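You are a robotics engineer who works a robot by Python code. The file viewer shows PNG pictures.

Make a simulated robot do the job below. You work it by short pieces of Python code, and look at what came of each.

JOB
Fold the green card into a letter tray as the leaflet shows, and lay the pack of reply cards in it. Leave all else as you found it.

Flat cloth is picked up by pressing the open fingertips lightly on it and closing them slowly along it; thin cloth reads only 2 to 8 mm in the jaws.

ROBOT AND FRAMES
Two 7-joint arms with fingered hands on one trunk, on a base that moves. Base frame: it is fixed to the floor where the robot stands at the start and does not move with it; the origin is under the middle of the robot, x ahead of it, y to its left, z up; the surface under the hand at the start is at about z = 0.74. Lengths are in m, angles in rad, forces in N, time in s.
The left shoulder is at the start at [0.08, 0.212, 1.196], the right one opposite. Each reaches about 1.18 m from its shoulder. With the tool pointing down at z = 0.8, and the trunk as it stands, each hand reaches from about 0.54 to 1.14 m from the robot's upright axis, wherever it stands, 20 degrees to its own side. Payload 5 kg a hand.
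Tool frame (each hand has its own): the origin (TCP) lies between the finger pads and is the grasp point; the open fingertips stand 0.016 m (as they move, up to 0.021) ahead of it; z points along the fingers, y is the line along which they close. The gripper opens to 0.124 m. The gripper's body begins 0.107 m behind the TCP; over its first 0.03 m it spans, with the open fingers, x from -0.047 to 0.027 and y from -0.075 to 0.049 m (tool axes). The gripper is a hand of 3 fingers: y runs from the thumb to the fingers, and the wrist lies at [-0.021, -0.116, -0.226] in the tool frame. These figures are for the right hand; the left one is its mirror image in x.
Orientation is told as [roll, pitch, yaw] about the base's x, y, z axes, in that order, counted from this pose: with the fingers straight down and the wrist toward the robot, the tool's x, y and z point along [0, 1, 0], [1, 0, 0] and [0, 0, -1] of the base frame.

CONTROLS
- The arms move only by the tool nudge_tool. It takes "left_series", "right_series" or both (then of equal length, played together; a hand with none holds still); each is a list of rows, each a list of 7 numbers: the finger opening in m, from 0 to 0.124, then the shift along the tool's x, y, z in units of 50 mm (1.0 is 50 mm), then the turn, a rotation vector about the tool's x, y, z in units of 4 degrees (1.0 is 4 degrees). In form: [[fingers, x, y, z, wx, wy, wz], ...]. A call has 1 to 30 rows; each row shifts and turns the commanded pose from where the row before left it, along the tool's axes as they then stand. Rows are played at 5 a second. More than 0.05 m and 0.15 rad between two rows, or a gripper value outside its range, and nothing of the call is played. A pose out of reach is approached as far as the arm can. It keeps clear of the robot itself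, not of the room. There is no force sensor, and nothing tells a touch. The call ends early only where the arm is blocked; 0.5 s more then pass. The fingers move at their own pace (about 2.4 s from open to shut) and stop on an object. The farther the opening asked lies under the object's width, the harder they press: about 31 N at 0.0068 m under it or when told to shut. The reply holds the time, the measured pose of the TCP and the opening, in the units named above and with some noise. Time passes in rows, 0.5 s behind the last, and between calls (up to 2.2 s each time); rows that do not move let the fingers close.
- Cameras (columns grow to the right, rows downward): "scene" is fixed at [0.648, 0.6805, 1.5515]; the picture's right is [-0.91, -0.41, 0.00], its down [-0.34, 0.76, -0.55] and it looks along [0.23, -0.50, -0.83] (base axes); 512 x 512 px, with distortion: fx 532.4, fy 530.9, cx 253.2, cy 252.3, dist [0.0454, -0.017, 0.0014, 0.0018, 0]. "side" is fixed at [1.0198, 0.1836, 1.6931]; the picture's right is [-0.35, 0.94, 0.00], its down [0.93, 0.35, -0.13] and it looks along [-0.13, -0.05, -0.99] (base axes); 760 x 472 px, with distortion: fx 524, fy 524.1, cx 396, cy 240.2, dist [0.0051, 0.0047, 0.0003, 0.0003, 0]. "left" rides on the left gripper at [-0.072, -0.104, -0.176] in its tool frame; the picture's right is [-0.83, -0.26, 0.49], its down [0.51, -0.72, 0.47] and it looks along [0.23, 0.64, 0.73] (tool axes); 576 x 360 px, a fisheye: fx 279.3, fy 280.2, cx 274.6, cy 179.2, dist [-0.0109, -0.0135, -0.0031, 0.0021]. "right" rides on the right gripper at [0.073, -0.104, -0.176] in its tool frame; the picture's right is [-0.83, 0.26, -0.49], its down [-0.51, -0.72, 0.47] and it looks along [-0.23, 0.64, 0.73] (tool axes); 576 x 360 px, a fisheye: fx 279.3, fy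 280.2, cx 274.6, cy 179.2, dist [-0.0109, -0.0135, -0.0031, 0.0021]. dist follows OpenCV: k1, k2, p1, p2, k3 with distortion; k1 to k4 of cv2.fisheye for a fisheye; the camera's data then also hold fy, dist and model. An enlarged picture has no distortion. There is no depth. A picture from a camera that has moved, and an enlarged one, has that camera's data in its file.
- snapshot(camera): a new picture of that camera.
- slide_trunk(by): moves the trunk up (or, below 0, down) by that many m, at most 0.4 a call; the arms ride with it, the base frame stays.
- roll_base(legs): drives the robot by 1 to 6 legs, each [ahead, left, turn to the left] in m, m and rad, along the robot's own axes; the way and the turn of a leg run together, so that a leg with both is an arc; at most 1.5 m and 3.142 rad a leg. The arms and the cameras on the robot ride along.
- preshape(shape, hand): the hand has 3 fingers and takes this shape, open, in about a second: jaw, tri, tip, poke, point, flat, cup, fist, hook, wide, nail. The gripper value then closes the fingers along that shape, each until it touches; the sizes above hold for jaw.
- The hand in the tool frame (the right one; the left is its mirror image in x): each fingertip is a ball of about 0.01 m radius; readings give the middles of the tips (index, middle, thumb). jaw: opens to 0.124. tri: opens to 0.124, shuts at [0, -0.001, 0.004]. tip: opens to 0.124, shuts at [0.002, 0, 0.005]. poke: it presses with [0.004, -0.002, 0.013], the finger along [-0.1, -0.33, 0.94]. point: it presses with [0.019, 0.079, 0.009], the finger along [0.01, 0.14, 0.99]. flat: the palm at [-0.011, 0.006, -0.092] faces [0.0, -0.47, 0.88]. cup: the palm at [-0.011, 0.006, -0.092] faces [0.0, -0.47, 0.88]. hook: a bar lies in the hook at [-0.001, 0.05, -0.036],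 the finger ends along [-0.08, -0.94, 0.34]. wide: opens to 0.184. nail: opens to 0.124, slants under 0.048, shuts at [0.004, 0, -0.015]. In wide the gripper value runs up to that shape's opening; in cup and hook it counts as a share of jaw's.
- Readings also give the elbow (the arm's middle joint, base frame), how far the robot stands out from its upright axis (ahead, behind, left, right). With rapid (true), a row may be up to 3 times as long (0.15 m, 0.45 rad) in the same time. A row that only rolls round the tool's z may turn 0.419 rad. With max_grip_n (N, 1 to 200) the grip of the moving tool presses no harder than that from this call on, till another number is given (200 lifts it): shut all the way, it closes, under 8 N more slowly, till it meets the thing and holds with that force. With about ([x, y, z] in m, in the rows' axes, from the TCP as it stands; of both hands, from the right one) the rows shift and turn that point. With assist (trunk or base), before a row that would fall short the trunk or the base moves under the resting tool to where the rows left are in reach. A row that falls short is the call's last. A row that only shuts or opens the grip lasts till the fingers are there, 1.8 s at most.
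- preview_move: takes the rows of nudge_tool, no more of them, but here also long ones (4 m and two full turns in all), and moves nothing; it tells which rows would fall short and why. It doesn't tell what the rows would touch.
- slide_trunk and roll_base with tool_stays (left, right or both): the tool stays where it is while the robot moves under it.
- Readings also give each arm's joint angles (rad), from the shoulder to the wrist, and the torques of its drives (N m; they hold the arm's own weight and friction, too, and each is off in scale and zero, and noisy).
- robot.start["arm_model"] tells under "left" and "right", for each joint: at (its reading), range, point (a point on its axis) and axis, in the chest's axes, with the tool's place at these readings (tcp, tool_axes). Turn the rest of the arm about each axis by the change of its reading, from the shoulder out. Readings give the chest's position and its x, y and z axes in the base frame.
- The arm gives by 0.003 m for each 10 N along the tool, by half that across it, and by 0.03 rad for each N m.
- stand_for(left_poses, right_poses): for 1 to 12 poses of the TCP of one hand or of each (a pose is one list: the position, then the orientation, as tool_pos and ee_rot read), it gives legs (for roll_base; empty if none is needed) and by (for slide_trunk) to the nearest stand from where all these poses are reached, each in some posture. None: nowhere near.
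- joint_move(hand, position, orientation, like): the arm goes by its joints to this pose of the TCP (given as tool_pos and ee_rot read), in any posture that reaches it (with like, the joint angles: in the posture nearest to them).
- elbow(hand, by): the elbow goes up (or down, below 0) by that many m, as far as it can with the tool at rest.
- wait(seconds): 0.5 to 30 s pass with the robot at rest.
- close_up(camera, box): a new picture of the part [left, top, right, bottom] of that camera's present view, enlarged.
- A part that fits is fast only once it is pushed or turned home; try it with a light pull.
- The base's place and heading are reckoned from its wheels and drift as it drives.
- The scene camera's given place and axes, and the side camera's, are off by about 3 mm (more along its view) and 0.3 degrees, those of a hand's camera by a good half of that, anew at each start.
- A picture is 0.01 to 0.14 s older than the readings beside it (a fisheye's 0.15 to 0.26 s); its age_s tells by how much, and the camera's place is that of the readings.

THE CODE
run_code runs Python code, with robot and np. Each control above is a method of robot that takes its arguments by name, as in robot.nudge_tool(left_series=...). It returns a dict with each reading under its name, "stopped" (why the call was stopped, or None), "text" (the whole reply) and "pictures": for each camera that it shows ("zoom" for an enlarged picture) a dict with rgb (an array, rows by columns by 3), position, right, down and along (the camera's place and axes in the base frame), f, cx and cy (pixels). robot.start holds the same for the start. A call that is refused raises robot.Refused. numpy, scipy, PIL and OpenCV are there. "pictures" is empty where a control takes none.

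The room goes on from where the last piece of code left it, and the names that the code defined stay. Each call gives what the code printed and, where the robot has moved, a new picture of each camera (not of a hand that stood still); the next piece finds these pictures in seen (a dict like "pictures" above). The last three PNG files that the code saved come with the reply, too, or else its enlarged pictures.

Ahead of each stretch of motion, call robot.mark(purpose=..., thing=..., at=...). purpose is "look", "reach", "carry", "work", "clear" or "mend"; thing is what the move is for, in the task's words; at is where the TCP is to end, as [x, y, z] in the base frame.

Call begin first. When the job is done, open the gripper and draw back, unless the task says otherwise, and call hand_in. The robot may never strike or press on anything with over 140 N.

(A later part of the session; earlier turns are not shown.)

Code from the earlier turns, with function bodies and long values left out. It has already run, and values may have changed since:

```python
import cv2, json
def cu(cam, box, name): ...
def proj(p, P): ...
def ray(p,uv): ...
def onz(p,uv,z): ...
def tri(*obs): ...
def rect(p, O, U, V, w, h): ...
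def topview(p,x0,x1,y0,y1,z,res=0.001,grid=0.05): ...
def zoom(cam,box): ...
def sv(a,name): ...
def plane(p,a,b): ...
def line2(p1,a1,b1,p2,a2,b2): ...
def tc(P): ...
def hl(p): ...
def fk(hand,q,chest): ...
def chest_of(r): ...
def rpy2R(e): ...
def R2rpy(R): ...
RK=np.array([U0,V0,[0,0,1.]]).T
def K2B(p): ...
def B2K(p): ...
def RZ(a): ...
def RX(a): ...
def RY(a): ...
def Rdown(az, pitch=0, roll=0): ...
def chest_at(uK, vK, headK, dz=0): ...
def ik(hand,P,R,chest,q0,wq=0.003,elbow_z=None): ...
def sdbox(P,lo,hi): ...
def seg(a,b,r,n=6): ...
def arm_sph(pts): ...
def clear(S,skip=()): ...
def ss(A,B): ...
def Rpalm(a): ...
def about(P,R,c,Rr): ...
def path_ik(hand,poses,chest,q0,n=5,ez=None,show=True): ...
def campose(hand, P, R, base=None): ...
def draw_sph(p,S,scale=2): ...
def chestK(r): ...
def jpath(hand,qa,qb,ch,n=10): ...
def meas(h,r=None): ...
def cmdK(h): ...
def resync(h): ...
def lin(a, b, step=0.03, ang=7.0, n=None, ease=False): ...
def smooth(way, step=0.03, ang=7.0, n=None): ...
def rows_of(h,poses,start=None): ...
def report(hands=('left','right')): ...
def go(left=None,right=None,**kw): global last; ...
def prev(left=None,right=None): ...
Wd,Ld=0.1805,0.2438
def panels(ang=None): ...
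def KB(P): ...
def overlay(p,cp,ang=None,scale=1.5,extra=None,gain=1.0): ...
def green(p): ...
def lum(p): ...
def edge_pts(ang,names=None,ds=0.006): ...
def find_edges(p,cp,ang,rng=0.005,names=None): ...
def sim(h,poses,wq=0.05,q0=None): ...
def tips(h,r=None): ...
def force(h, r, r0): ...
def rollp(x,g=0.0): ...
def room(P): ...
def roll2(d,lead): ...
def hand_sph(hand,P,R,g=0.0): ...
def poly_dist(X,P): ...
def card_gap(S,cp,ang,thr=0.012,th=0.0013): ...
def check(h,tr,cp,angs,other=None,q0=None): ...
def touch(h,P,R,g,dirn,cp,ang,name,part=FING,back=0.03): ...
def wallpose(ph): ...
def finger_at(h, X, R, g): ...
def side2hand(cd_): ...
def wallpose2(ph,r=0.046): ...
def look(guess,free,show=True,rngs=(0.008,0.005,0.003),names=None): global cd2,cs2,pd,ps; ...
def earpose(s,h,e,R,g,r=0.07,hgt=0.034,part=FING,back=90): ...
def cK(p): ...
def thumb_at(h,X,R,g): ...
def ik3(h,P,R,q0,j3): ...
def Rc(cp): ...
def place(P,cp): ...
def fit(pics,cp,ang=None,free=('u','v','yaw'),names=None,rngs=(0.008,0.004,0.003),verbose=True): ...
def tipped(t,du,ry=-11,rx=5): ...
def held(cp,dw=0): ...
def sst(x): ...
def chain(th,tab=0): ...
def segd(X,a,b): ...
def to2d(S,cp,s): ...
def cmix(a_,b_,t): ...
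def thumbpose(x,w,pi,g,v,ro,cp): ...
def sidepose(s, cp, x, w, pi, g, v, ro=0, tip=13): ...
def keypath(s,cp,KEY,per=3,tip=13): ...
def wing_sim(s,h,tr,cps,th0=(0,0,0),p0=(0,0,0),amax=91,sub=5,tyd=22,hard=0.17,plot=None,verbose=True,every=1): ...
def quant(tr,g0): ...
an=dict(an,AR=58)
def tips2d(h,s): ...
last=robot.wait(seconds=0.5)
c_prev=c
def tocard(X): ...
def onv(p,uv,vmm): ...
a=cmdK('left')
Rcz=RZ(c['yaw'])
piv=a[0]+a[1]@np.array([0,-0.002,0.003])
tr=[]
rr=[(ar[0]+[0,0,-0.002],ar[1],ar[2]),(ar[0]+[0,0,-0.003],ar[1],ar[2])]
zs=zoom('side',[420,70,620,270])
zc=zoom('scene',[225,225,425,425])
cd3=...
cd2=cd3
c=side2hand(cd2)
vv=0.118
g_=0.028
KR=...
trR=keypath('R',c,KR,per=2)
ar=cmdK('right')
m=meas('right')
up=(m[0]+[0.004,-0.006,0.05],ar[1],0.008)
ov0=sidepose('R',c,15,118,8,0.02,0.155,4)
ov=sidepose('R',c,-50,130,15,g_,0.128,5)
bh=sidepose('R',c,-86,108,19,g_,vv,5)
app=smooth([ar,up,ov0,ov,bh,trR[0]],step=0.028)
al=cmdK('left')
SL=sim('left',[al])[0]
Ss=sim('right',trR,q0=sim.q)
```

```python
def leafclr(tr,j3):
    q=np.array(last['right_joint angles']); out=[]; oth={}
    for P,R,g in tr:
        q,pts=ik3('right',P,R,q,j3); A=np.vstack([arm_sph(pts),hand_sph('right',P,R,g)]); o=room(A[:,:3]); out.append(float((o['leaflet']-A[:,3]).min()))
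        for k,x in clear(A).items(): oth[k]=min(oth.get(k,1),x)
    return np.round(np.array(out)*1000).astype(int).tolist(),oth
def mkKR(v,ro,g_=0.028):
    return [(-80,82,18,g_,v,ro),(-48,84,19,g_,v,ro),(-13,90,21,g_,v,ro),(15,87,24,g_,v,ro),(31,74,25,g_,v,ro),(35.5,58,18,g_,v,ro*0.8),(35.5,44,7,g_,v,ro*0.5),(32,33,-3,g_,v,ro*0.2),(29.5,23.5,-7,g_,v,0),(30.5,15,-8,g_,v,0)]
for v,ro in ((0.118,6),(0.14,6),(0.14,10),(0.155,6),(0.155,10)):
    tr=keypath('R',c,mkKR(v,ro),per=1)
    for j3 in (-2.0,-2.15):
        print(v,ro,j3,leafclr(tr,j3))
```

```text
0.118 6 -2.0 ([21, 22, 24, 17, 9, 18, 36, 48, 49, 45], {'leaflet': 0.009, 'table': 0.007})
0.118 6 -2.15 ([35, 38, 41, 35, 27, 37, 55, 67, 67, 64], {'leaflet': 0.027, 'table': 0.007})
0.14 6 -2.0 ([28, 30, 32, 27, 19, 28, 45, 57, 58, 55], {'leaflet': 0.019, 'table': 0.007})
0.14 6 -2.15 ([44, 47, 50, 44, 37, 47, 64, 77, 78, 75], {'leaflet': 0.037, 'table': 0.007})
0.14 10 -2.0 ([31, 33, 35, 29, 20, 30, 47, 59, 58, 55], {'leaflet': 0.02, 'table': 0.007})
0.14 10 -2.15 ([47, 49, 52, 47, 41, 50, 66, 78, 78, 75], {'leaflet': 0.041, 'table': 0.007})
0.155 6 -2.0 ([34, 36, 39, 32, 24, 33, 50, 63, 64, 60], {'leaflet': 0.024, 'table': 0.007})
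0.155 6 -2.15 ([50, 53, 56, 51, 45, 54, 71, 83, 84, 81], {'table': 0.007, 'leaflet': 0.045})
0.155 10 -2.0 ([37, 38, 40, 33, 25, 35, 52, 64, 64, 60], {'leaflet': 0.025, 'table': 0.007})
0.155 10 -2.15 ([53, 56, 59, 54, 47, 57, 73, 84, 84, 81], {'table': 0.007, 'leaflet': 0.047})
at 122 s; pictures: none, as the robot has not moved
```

```python
vR=0.14
KR=mkKR(vR,4); KR[0]=(-82,82,18,g_,vR,4)
trR=keypath('R',c,KR,per=3)
ar=cmdK('right'); m=meas('right')
up=(m[0]+[0.003,-0.004,0.05],ar[1],g_)
ov0=sidepose('R',c,18,116,8,g_,0.17,4)
ov=sidepose('R',c,-48,131,14,g_,0.15,4)
bh=sidepose('R',c,-88,110,17,g_,vR,4)
app=smooth([ar,up,ov0,ov,bh,trR[0]],step=0.024)
app=[(P,R,0.0 if i<1 else g_) for i,(P,R,g) in enumerate(app)]
print(len(app))
Ss=check('right',app[:-1],c,an|{'AR':57},other=SL)
fine=[x for a_,b_ in zip(app,app[1:]) for x in lin(a_,b_,n=3)]
print([min(card_gap(hand_sph('right',*t),c,an|{'AR':57}).values(),default=99) for t in fine])
print(leafclr(app,-2.05)); print(leafclr(trR,-2.05))
prev(right=app+trR[1:10])
```

```text
12
right 11 rows; end q [ 2.14  0.97 -2.01  1.47 -0.44  1.02  1.54] elbow [ 0.56 -0.23  0.45] {'hand table': 0.019, 'arm leaflet': 0.044} joint margin 0.42
  card gaps (mm,row) {'earR': (7.0, 0), 'inR': (7.5, 6)} other arm 0.051
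[6.8, 6.5, 8.3, 11.0, 99, 99, 99, 99, 99, 99, 99, 99, 99, 99, 99, 99, 10.6, 7.5, 6.6, 9.1, 99, 99, 99, 99, 99, 99, 99, 99, 99, 99, 10.2, 5.8, 2.4]
([67, 80, 90, 97, 101, 100, 93, 85, 76, 62, 48, 32], {'table': 0.019, 'leaflet': 0.032})
([32, 33, 33, 34, 35, 37, 37, 35, 33, 31, 29, 26, 24, 24, 28, 33, 38, 44, 50, 56, 61, 63, 64, 65, 64, 63, 63, 61], {'leaflet': 0.024, 'table': 0.007})
every row is in reach
right fingertips at the last pose, as now bent (base frame): [[0.758, 0.24, 0.823], [0.781, 0.249, 0.821], [0.771, 0.233, 0.82]]
at 122 s; pictures: scene, side
```

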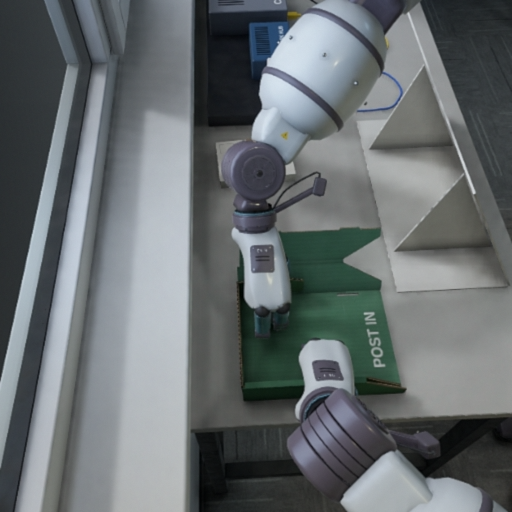

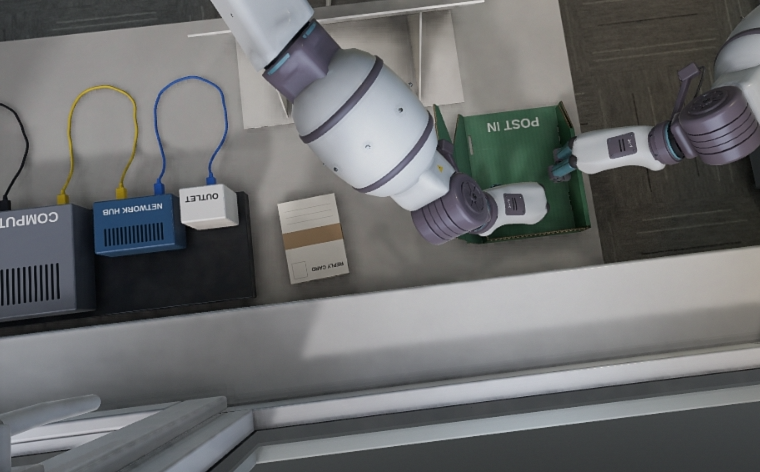

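```python
up=(m[0]+[0.0,-0.004,0.05],ar[1],g_)
ov0=sidepose('R',c,18,119,8,g_,0.17,4)
ov=sidepose('R',c,-48,135,14,g_,0.15,4)
bh=sidepose('R',c,-89,111,17,g_,vR,4)
app=smooth([ar,up,ov0,ov,bh,trR[0]],step=0.024)
app=[(P,R,0.0 if i<3 else g_) for i,(P,R,g) in enumerate(app)]
al=cmdK('left')
Lh=(al[0]+np.array([0.0015,-0.0003,-0.006]),al[1],0.0)
robot.mark(purpose='reach',thing='right inner wall of the green card',at=K2B(app[-1][0]).tolist())
go(left=lin(al,Lh,n=2),right=[ar]+app,max_grip_n=30)
print(tips2d('left','L'),tips2d('right','R'))
zs=zoom('side',[420,70,620,270]); zc=zoom('scene',[225,225,425,425])
cd3,an3=fit([zs,zc],cd2,an|{'AR':57},free=('u','v','yaw','AR','back','AL','earR'),names=['base','back','outR','inR','slotR0','slotR1','outL','spL','earR'])
sv(overlay(zs,cd3,an3,scale=1.3),'o1.png'); sv(zc['rgb'],'o2.png')
```

```text
left K [-0.0548  0.1219  0.0203] err mm [ 0.3  1.5 -1. ] deg [ 0.1 -0.   0.3] g 0.0159 q [1.389, 0.653, -1.016, 1.7, 1.473, -1.194, -0.75] elbow [-0.5  -0.15  0.21] arm clear {}
right K [0.2416 0.1307 0.0828] err mm [ 1.8 -2.5  5.1] deg [0.3 0.2 0.1] g 0.0269 q [2.114, 0.962, -2.014, 1.466, -0.41, 1.0, 1.492] elbow [ 0.56 -0.22  0.44] arm clear {'leaflet': 0.029}
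t 125.6 stopped None
[[12.8, 17.6], [13.5, 18.3], [-11.0, 20.2]] [[-85.4, 86.6], [-87.1, 85.1], [-130.3, 72.2]]
{'u': -51.01, 'v': -4.02, 'yaw': -1.58, 'AR': 55.09, 'back': 89.2, 'AL': 83.78, 'earR': 91.94} n [124, 160] med mm 0.49
at 126 s; pictures: scene, right, side, o1.png, o2.png
```

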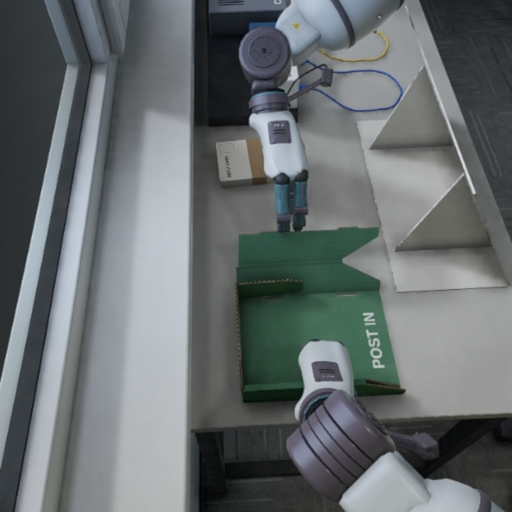

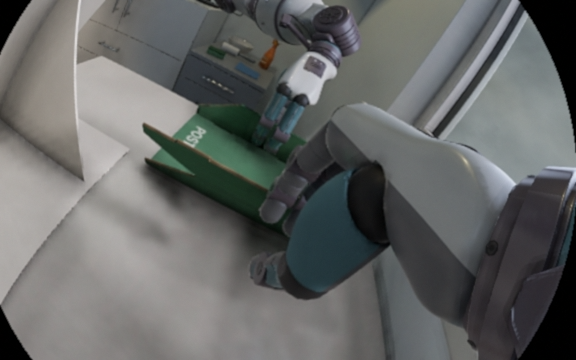

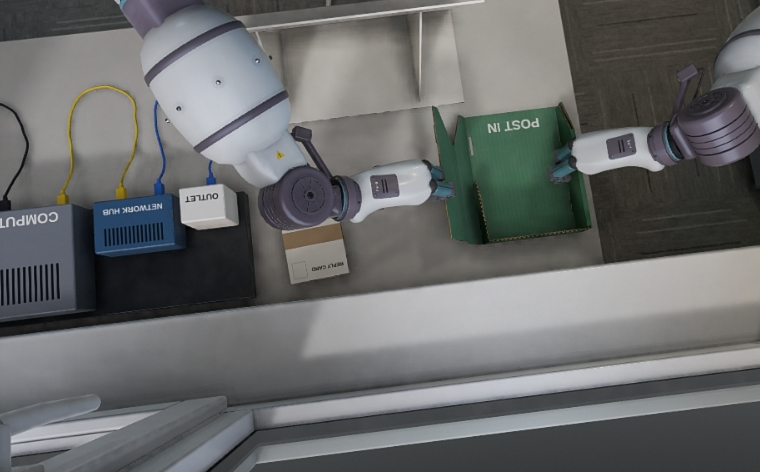

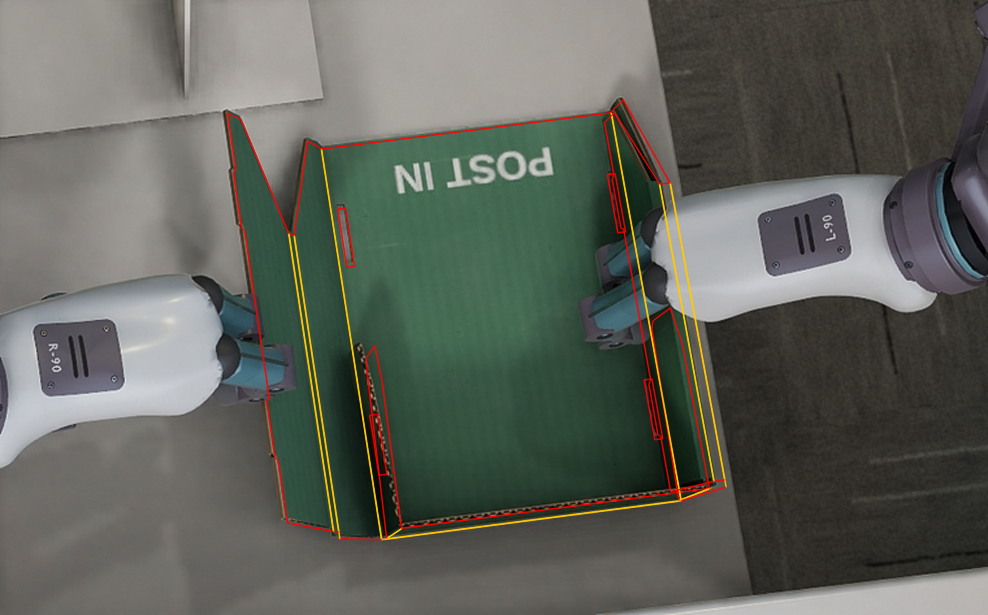

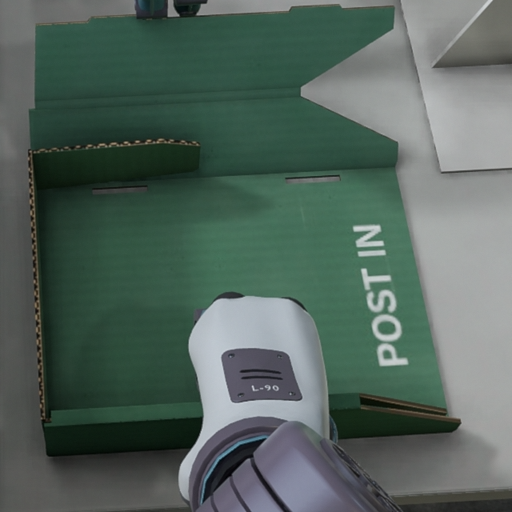

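```python
s_=robot.snapshot(camera='right'); print(s_['text'][:600])
print(cmdK('right')[0], B2K(np.array(s_['right_tool_pos'])) if 'right_tool_pos' in s_ else None)
```

```text
taken
[0.2398 0.1332 0.0777] None
at 126 s; pictures: none, as the robot has not moved
```

```python
last=robot.wait(seconds=0.5); report(); print(tips2d('left','L'),tips2d('right','R')); print(last['right_joint torques'],last['left_joint torques'], last['chest position'])
```

```text
left K [-0.0549  0.1218  0.0204] err mm [ 0.3  1.4 -0.9] deg [-0.1  0.   0.2] g 0.0155 q [1.389, 0.653, -1.016, 1.698, 1.473, -1.196, -0.749] elbow [-0.5  -0.15  0.21] arm clear {}
right K [0.2419 0.131  0.083 ] err mm [ 2.1 -2.2  5.3] deg [0.3 0.4 0.2] g 0.0268 q [2.114, 0.963, -2.012, 1.466, -0.41, 1.0, 1.491] elbow [ 0.56 -0.22  0.44] arm clear {'leaflet': 0.029}
t 126.1 stopped None
[[12.7, 17.8], [13.4, 18.3], [-11.1, 20.3]] [[-85.8, 86.8], [-86.3, 84.9], [-130.6, 72.4]]
[35.07, -1.35, 17.31, 2.68, 0.77, 0.15, 0.37] [33.28, 5.54, 16.22, 8.01, 0.76, 1.01, 0.16] [0.1181, 0.085, 1.2057]
at 126 s; pictures: scene, side
```

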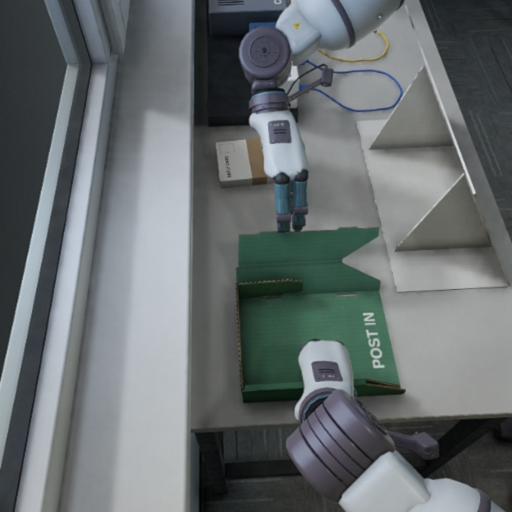

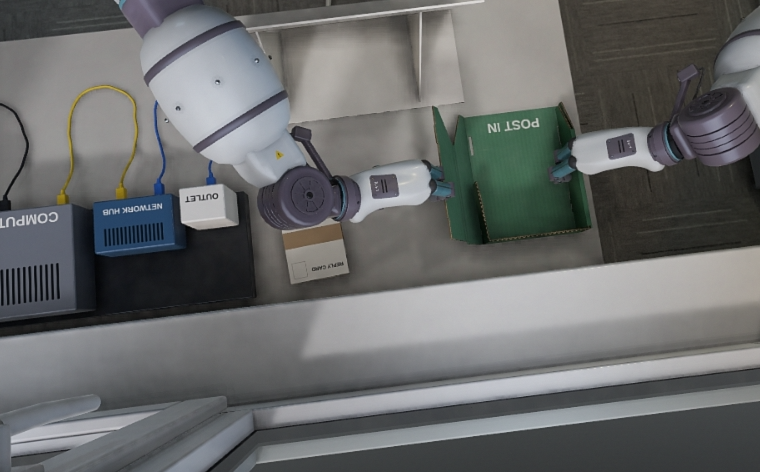

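```python
z1=zoom('scene',[300,0,500,200]); z2=zoom('side',[100,0,340,150])
p0=robot.start['pictures']
d1=np.abs(p0['side']['rgb'].astype(int)-seen['side']['rgb']).astype(np.uint8); d2=np.abs(p0['scene']['rgb'].astype(int)-seen['scene']['rgb']).astype(np.uint8)
sv(np.hstack([cv2.copyMakeBorder(np.clip(d1.astype(int)*3,0,255).astype(np.uint8),0,40,0,0,0),np.clip(d2.astype(int)*3,0,255).astype(np.uint8)]),'d.png'); sv(z1['rgb'],'z1.png'); sv(z2['rgb'],'z2.png')
print(robot.preview_move(right_series=[[g_,0,0,0,0,0,0]])['text'])
print(np.round(KB(tips('right')),4))
```

```text
every row is in reach
right fingertips at the last pose, as now bent (base frame): [[0.797, 0.168, 0.824], [0.819, 0.178, 0.822], [0.824, 0.13, 0.81]]
[[0.7966 0.1644 0.8302]
 [0.8184 0.1751 0.8283]
 [0.8235 0.1278 0.8158]]
at 126 s; pictures: scene, side, d.png, z1.png, z2.png
```

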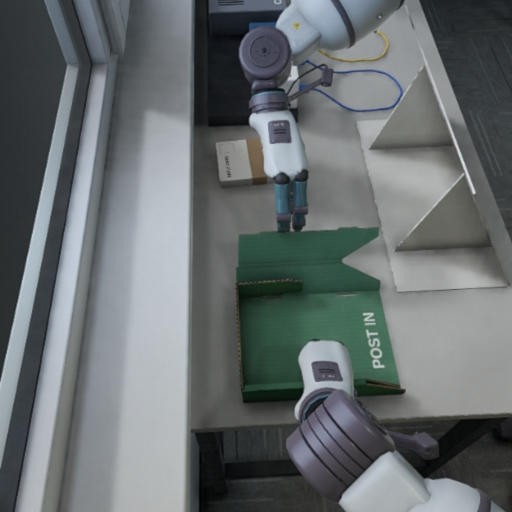

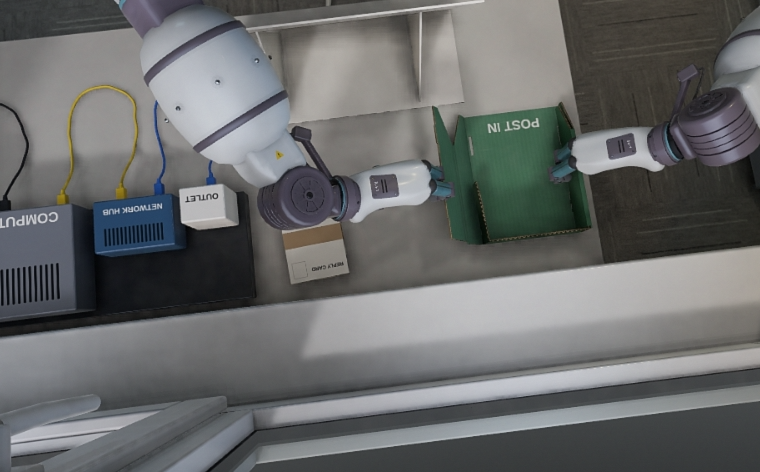

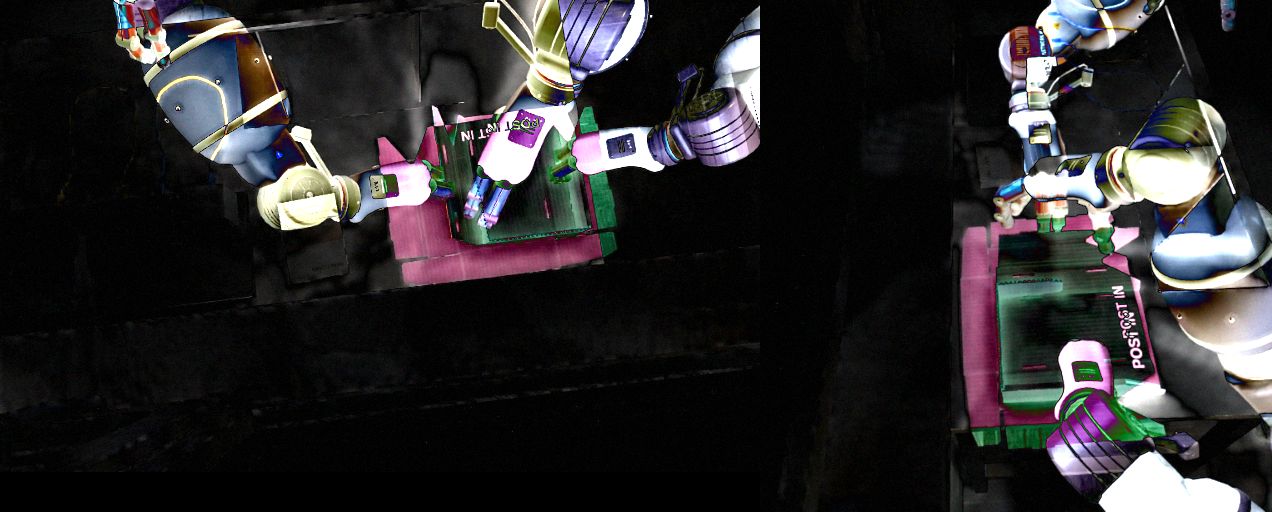

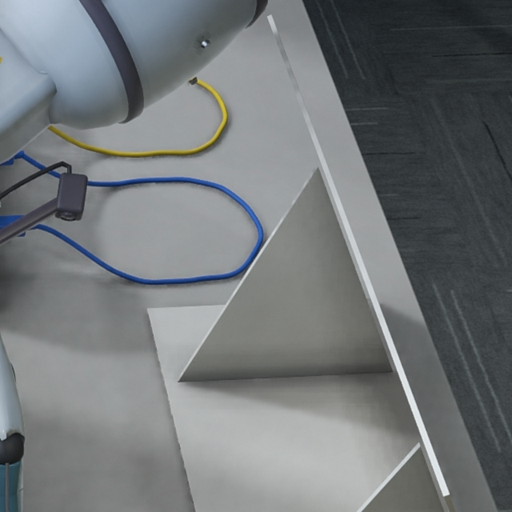

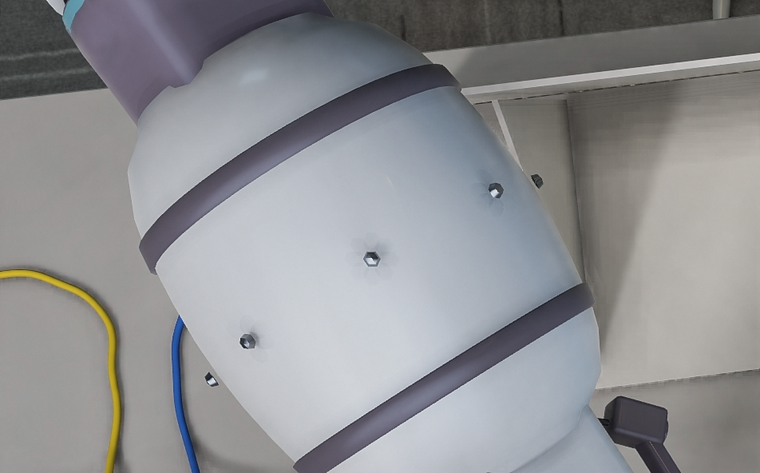

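```python
P_,R_,pts,axs=fk('right',last['right_joint angles'],chestK(last)); A=arm_sph(pts); o=room(A[:,:3]); print(np.round(np.c_[A,o['leaflet']-A[:,3]],3))
z3=zoom('scene',[340,0,440,100])
im=overlay(z3,c,an,scale=1.5,extra=A[8:]); sv(im,'z3.png'); sv(overlay(z2,c,an,scale=1.2,extra=A[8:]),'z2.png')
sl=robot.snapshot(camera='left')['pictures']['left']; sv(cv2.resize(sl['rgb'],None,fx=2,fy=2),'l.png')
```

```text
[[ 0.167 -0.501  0.452  0.075  0.381]
 [ 0.233 -0.455  0.45   0.075  0.338]
 [ 0.298 -0.408  0.448  0.075  0.295]
 [ 0.363 -0.362  0.446  0.075  0.253]
 [ 0.428 -0.316  0.444  0.075  0.212]
 [ 0.493 -0.269  0.442  0.075  0.175]
 [ 0.558 -0.223  0.44   0.075  0.143]
 [ 0.558 -0.223  0.44   0.075  0.143]
 [ 0.547 -0.157  0.412  0.075  0.084]
 [ 0.537 -0.09   0.384  0.075  0.043]
 [ 0.537 -0.09   0.384  0.078  0.04 ]
 [ 0.519 -0.051  0.364  0.078  0.029]
 [ 0.5   -0.012  0.344  0.078  0.034]
 [ 0.482  0.028  0.325  0.078  0.053]
 [ 0.464  0.067  0.305  0.078  0.081]]
at 126 s; pictures: z3.png, z2.png, l.png
```

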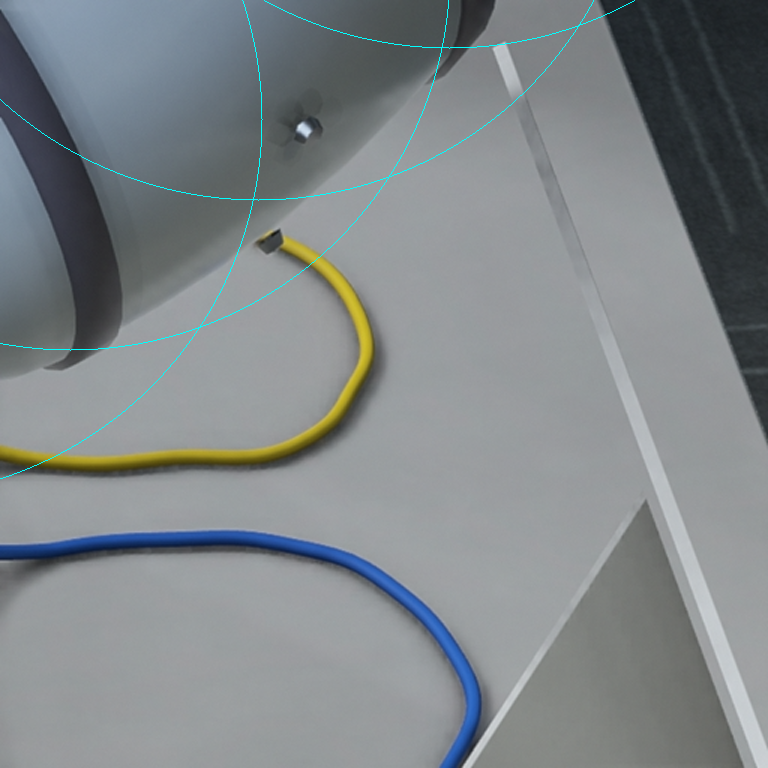

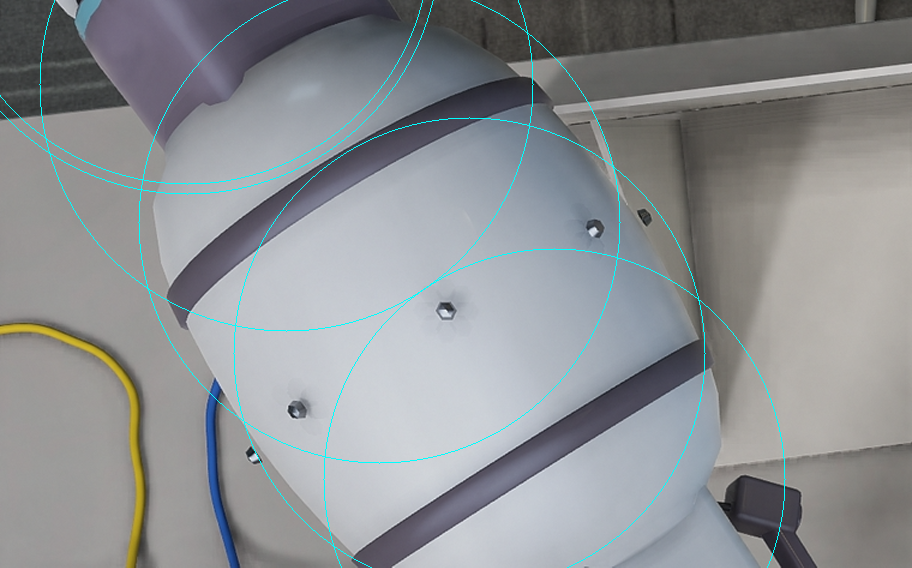

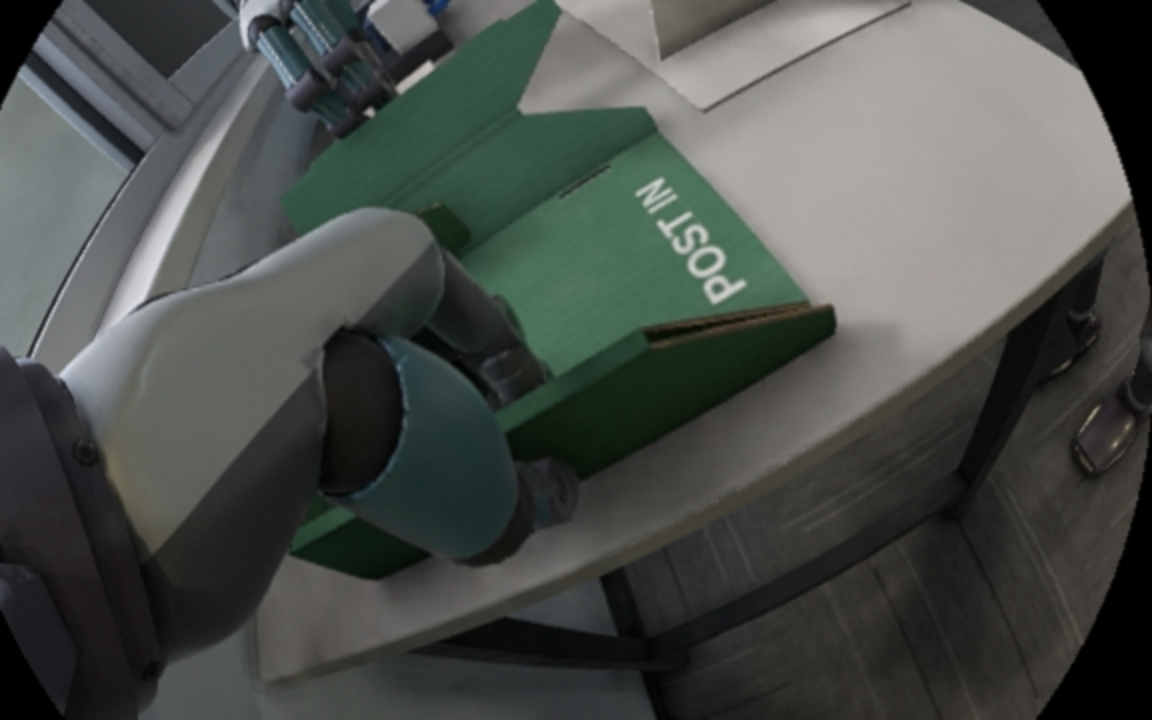

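```python
za=zoom('left',[130,0,230,100]); zb=zoom('side',[405,155,485,225]); zd=zoom('right',[225,155,325,255])
```

```text
at 126 s; pictures: 213_zoom.png, 214_zoom.png, 215_zoom.png
```

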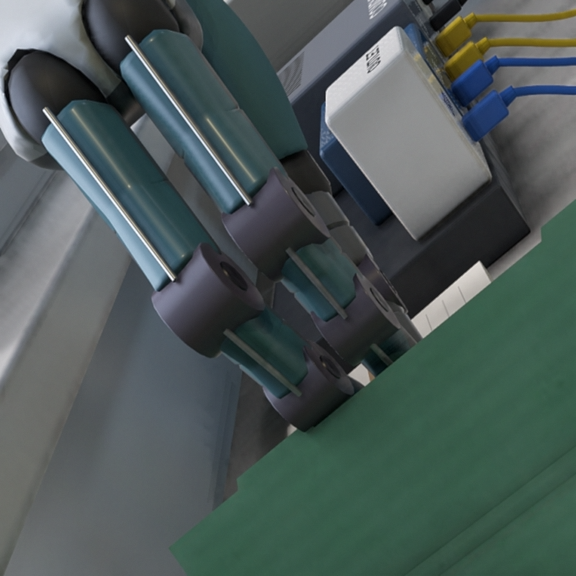

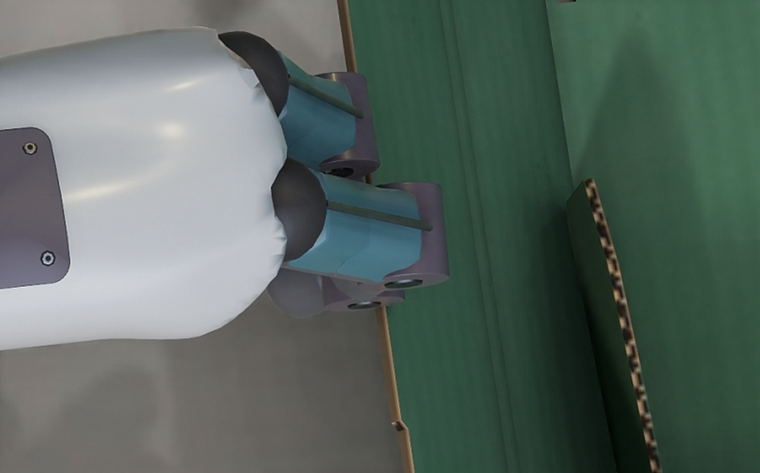

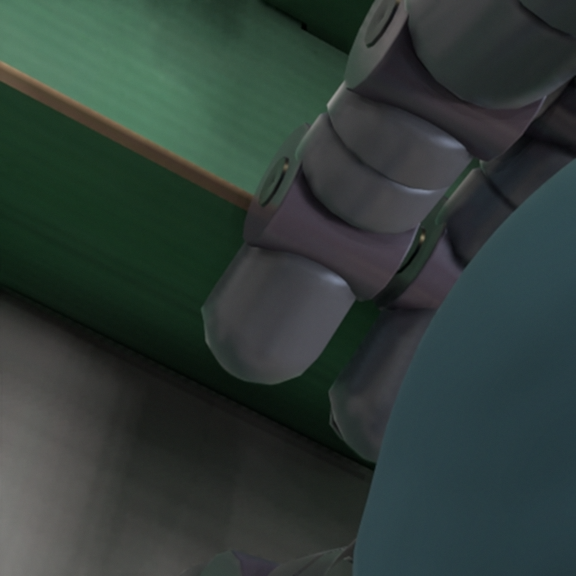

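```python
cd2=cd3; c=side2hand(cd2)
T=tocard(tips('right')); print(T)
def xw(X): return np.round([Wd*1000-X[0],X[2]],1)
vm=T[1,1]
for nm,pa,pb in (('DIP mid',(327,367),(364,303)),('PIP mid',(232,273),(403,283))):
    oa,da=ray(za,pa); ob,db=ray(zb,pb)
    ob=ob+RK@RZ(c['yaw'])@np.array([0,-0.018,0])
    M1=np.eye(3)-np.outer(da,da); M2=np.eye(3)-np.outer(db,db); X=np.linalg.solve(M1+M2,M1@oa+M2@ob)
    print(nm,tocard(B2K(X))[0],xw(tocard(B2K(X))[0]),np.linalg.norm(M1@(X-oa)))
print('index DIP',xw(onv(za,(378,297),T[0,1]-9)),'PIP',xw(onv(za,(302,205),T[0,1]-9)),'mid DIP',xw(onv(za,(327,367),vm-9)),'PIP',xw(onv(za,(232,273),vm-9)))
P,R=meas('right'); S=to2d(hand_sph('right',P,R,0.028),c,'R'); print(np.round(S[4:48],0).astype(int).tolist())
```

```text
[[267.5 136.3  86.8]
 [268.1 160.5  84.9]
 [312.4 143.1  72.4]]
DIP mid [254.5 152.9  99.5] [-74.   99.5] 0.0002046417146357446
PIP mid [249.3 155.  134.9] [-68.8 134.9] 0.001734272296860873
index DIP [-85.1 102.6] PIP [-85.5 133.5] mid DIP [-69.4 100.8] PIP [-62.5 136.3]
[[-181, 201, 31], [-162, 199, 31], [-144, 198, 31], [-126, 196, 31], [-275, 229, 21], [-242, 229, 11], [-253, 230, 11], [-263, 232, 11], [-274, 233, 11], [-85, 87, 10], [-84, 94, 10], [-83, 100, 10], [-82, 106, 10], [-82, 106, 12], [-82, 113, 12], [-82, 119, 12], [-83, 126, 12], [-83, 133, 12], [-83, 139, 12], [-83, 139, 12], [-87, 148, 12], [-90, 157, 12], [-94, 165, 12], [-98, 174, 12], [-101, 182, 12], [-105, 191, 12], [-85, 86, 10], [-84, 92, 10], [-83, 98, 10], [-82, 104, 10], [-82, 104, 12], [-82, 111, 12], [-82, 118, 12], [-83, 124, 12], [-83, 131, 12], [-83, 138, 12], [-83, 138, 12], [-87, 146, 12], [-90, 155, 12], [-94, 163, 12], [-98, 172, 12], [-101, 181, 12], [-105, 189, 12], [-132, 73, 10]]
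at 126 s; pictures: none, as the robot has not moved
```

```python
_hs_old=hand_sph
def hand_sph(hand,P,R,g=0.0):
    S=_hs_old(hand,[0,0,0],np.eye(3),g); s=1 if hand=='right' else -1
    yf=0.0103+0.49*g; x=-0.0155*s
    t=[x,yf+0.001,0.0045]; d=[x,yf+0.018-0.02*g,-0.007]; p=[-0.016*s,yf+0.036-0.11*g,-0.038]; m=[-0.017*s,0.04,-0.1]
    S[30:47]=np.array(seg(t,d,0.0102,4)+seg(d,p,0.0105,6)+seg(p,m,0.012,7))
    return np.c_[np.array(P)+S[:,:3]@R.T,S[:,3]]
v=vR;ro=4
KR=[(-86,90,18,g_,v,ro),(-71,98,18,g_,v,ro),(-53,102.5,18.5,g_,v,ro),(-33,102,19.5,g_,v,ro),(-11,97,21,g_,v,ro),(15,87,24,g_,v,ro)]+mkKR(vR,4)[4:]
trR=keypath('R',c,KR,per=2)
o=wing_sim('R','right',trR,c,th0=(56,0,0),p0=(56,0,0),plot='w.png')
print(leafclr(trR,-2.0))
```

```text
0 [56.  0.  0.] tab [-66.1  98. ] r 61 N fing 0.0 thumb 0.0 palm 0.0
1 [58.  1.  1.] tab [-61.6 100.9] r 60 N fing 0.2 thumb 0.0 palm 0.0
2 [60.  3.  3.] tab [-52.9 105.5] r 57 N fing 0.4 thumb 0.0 palm 0.0
3 [62.  6.  5.] tab [-43.9 109.1] r 54 N fing 1.3 thumb 0.0 palm 0.0
4 [66.  9.  8.] tab [-32.1 112.6] r 49 N fing 1.0 thumb 0.0 palm 0.0
5 [69. 11. 10.] tab [-20.6 114.5] r 44 N fing 0.9 thumb 0.0 palm 0.0
6 [72. 13. 12.] tab [ -9.6 115.1] r 40 N fing 1.0 thumb 0.0 palm 0.0
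7 [76. 16. 14.] tab [  1.7 114.5] r 36 N fing 1.1 thumb 0.0 palm 0.0
8 [79. 18. 16.] tab [ 13.7 112.3] r 32 N fing 1.4 thumb 0.0 palm 0.0
9 [85. 21. 17.] tab [ 27.8 108.4] r 29 N fing 2.0 thumb 0.0 palm 0.0
10 [91. 29. 19.] tab [46.3 98.5] r 25 N fing 3.2 thumb 0.0 palm 0.0
11 [82. 53. 28.] tab [50.4 76.1] r 33 N fing 2.8 thumb 0.0 palm 0.0
12 [88. 56. 31.] tab [59.2 64.8] r 29 N fing 3.3 thumb 1.0 palm 0.0
13 [90. 62. 35.] tab [61.6 50.6] r 27 N fing 3.7 thumb 2.1 palm 0.0
14 [90. 68. 44.] tab [58.3 37.1] r 28 N fing 3.8 thumb 3.3 palm 0.0
15 [88. 72. 52.] tab [52.  27.7] r 30 N fing 3.7 thumb 4.1 palm 0.0
16 [87. 75. 58.] tab [46.4 21.3] r 34 N fing 3.6 thumb 4.5 palm 0.0
17 [84. 77. 64.] tab [40.2 17. ] r 37 N fing 3.4 thumb 4.4 palm 0.0
18 [81. 79. 69.] tab [34.3 14. ] r 40 N fing 3.2 thumb 4.1 palm 0.0
19 [78. 81. 73.] tab [29.4 11.9] r 44 N fing 3.0 thumb 3.8 palm 0.0
20 [76. 82. 76.] tab [25.7 10.3] r 48 N fing 2.8 thumb 3.5 palm 0.0
21 [76. 83. 78.] tab [23.5  8.9] r 51 N fing 2.6 thumb 2.0 palm 0.0
22 [77. 83. 79.] tab [22.4  7.6] r 54 N fing 2.6 thumb 2.2 palm 0.0
([32, 35, 38, 40, 41, 41, 40, 39, 36, 31, 26, 23, 19, 21, 28, 36, 45, 53, 58, 59, 59, 57, 56], {'leaflet': 0.019, 'table': 0.007})
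at 126 s; pictures: w.png
```

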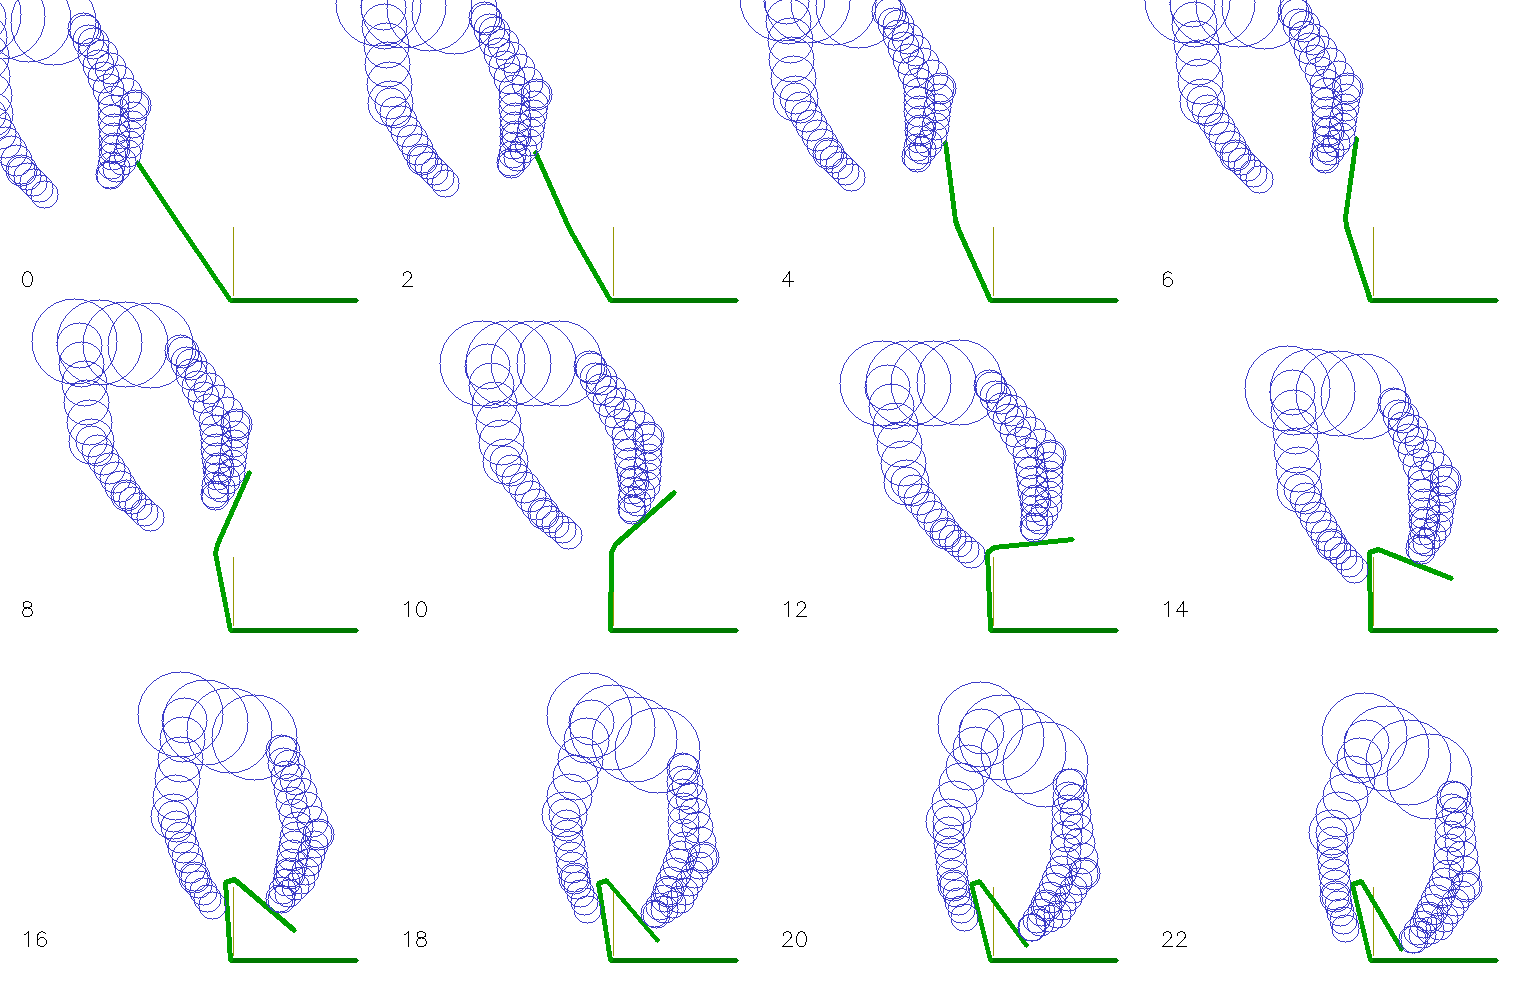

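```python
al=cmdK('left'); Lh=(al[0]+np.array([0,0,-0.0025]),al[1],0.0)
robot.mark(purpose='work',thing='right inner wall of the green card',at=K2B(trR[10][0]).tolist())
go(left=[Lh],right=trR[:11])
print(tips2d('left','L'),tips2d('right','R'))
zs=zoom('side',[420,70,620,270]); zc=zoom('scene',[225,225,425,425]); zl=zoom('left',[170,10,340,180])
```

```text
left K [-0.0529  0.1221  0.0204] err mm [2.3 1.8 1.6] deg [ 0.1 -0.1  0.2] g 0.0159 q [1.388, 0.649, -1.016, 1.695, 1.473, -1.192, -0.752] elbow [-0.5  -0.15  0.2 ] arm clear {}
right K [0.1437 0.1385 0.0817] err mm [2.5 0.1 1.6] deg [0.1 0.1 0.1] g 0.0278 q [2.047, 0.874, -1.953, 1.504, -0.326, 0.89, 1.489] elbow [ 0.53 -0.19  0.42] arm clear {'leaflet': 0.022}
t 128.9 stopped None
[[15.9, 17.8], [15.4, 18.7], [-7.9, 20.3]] [[10.1, 88.4], [10.6, 86.3], [-32.2, 68.9]]
at 129 s; pictures: scene, right, side, 217_zoom.png, 218_zoom.png, 219_zoom.png
```

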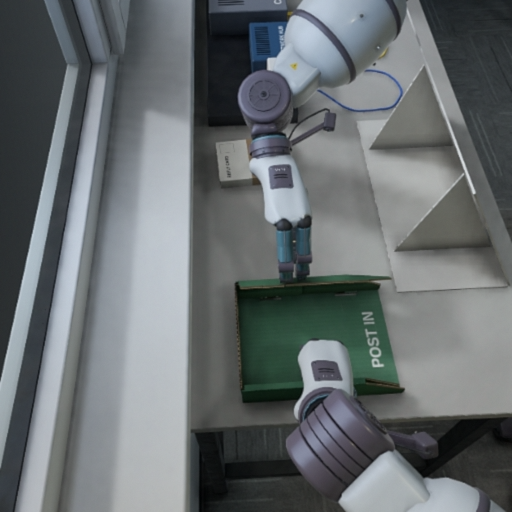

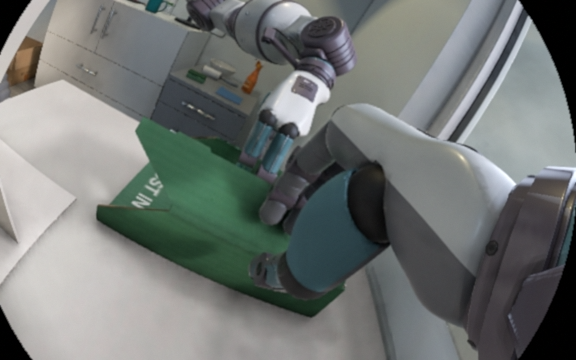

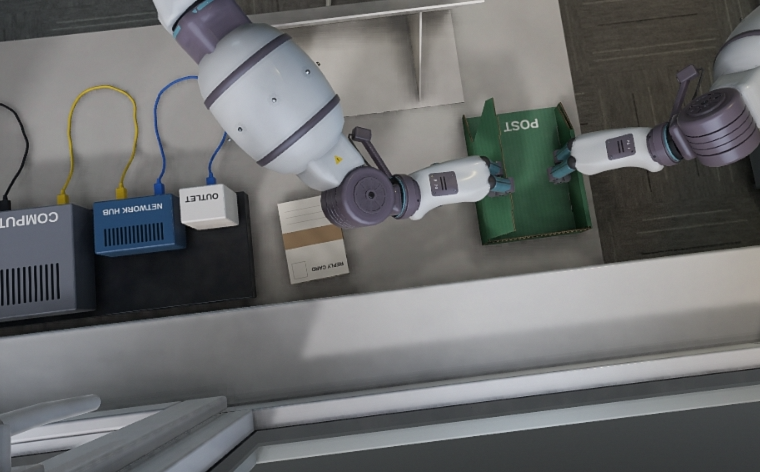

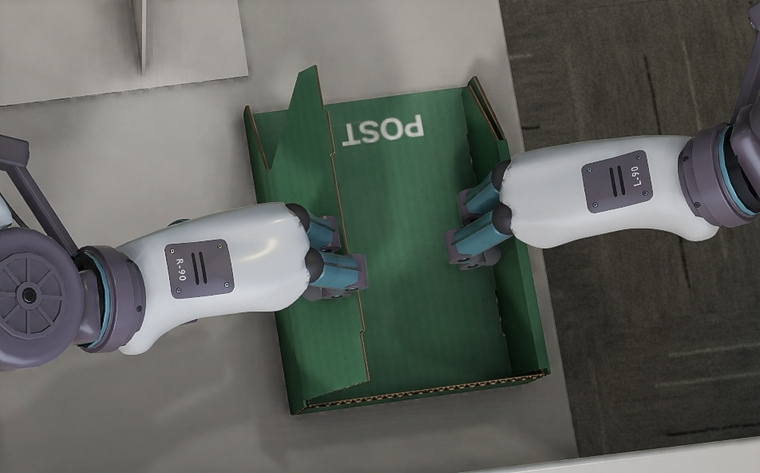

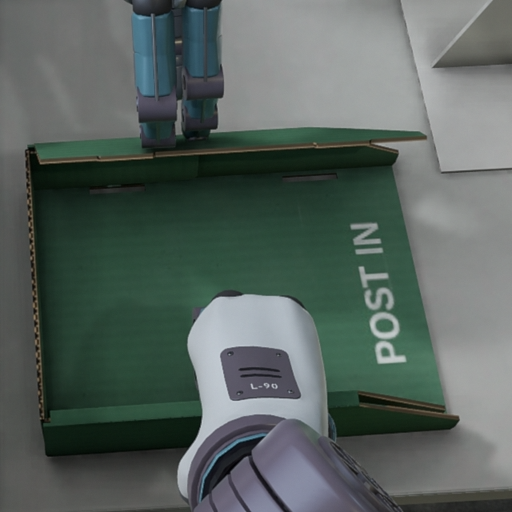

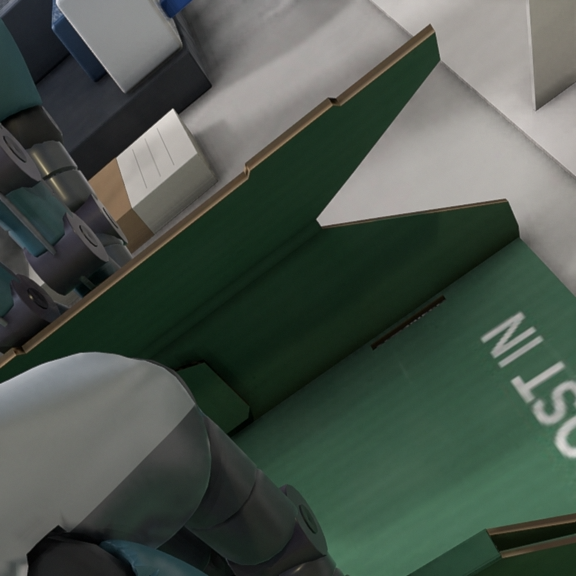

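```python
an4=dict(an,AR=89,BR=25,CR=17,AL=90,earR=90)
cd3,an3=fit([zs,zc],cd2,an4,free=('u','v','yaw','AR','BR','CR'),names=['base','back','outR','inR','spR','slotR0','slotR1'])
cd4,an5=fit([zs,zc],cd2|{'rx':0,'ry':0},an3,free=('u','v','yaw','ry','AR','BR','CR'),names=['base','back','outR','inR','spR','slotR0','slotR1'])
sv(overlay(zs,cd3,an3,scale=1.3),'o1.png'); sv(overlay(zl,side2hand(cd3),an3,scale=1.3,gain=1.6),'o2.png'); sv(overlay(zc,cd3,an3,scale=1.5),'o3.png')
print(last['chest position'],last['chest axes'],last['robot x, y, heading'])
```

```text
{'u': -47.63, 'v': -4.65, 'yaw': -1.09, 'AR': 89.64, 'BR': 39.33, 'CR': 1.01} n [53, 114] med mm 0.37
{'u': -48.59, 'v': -4.75, 'yaw': -1.19, 'ry': 2.64, 'AR': 86.77, 'BR': 59.17, 'CR': -2.28} n [38, 73] med mm 0.29
[0.1188, 0.0838, 1.2053] [[0.7756, 0.3801, -0.5039], [-0.4399, 0.898, 0.0002], [0.4526, 0.2216, 0.8637]] [0.0635, 0.0563, 0.456]
at 129 s; pictures: o1.png, o2.png, o3.png
```

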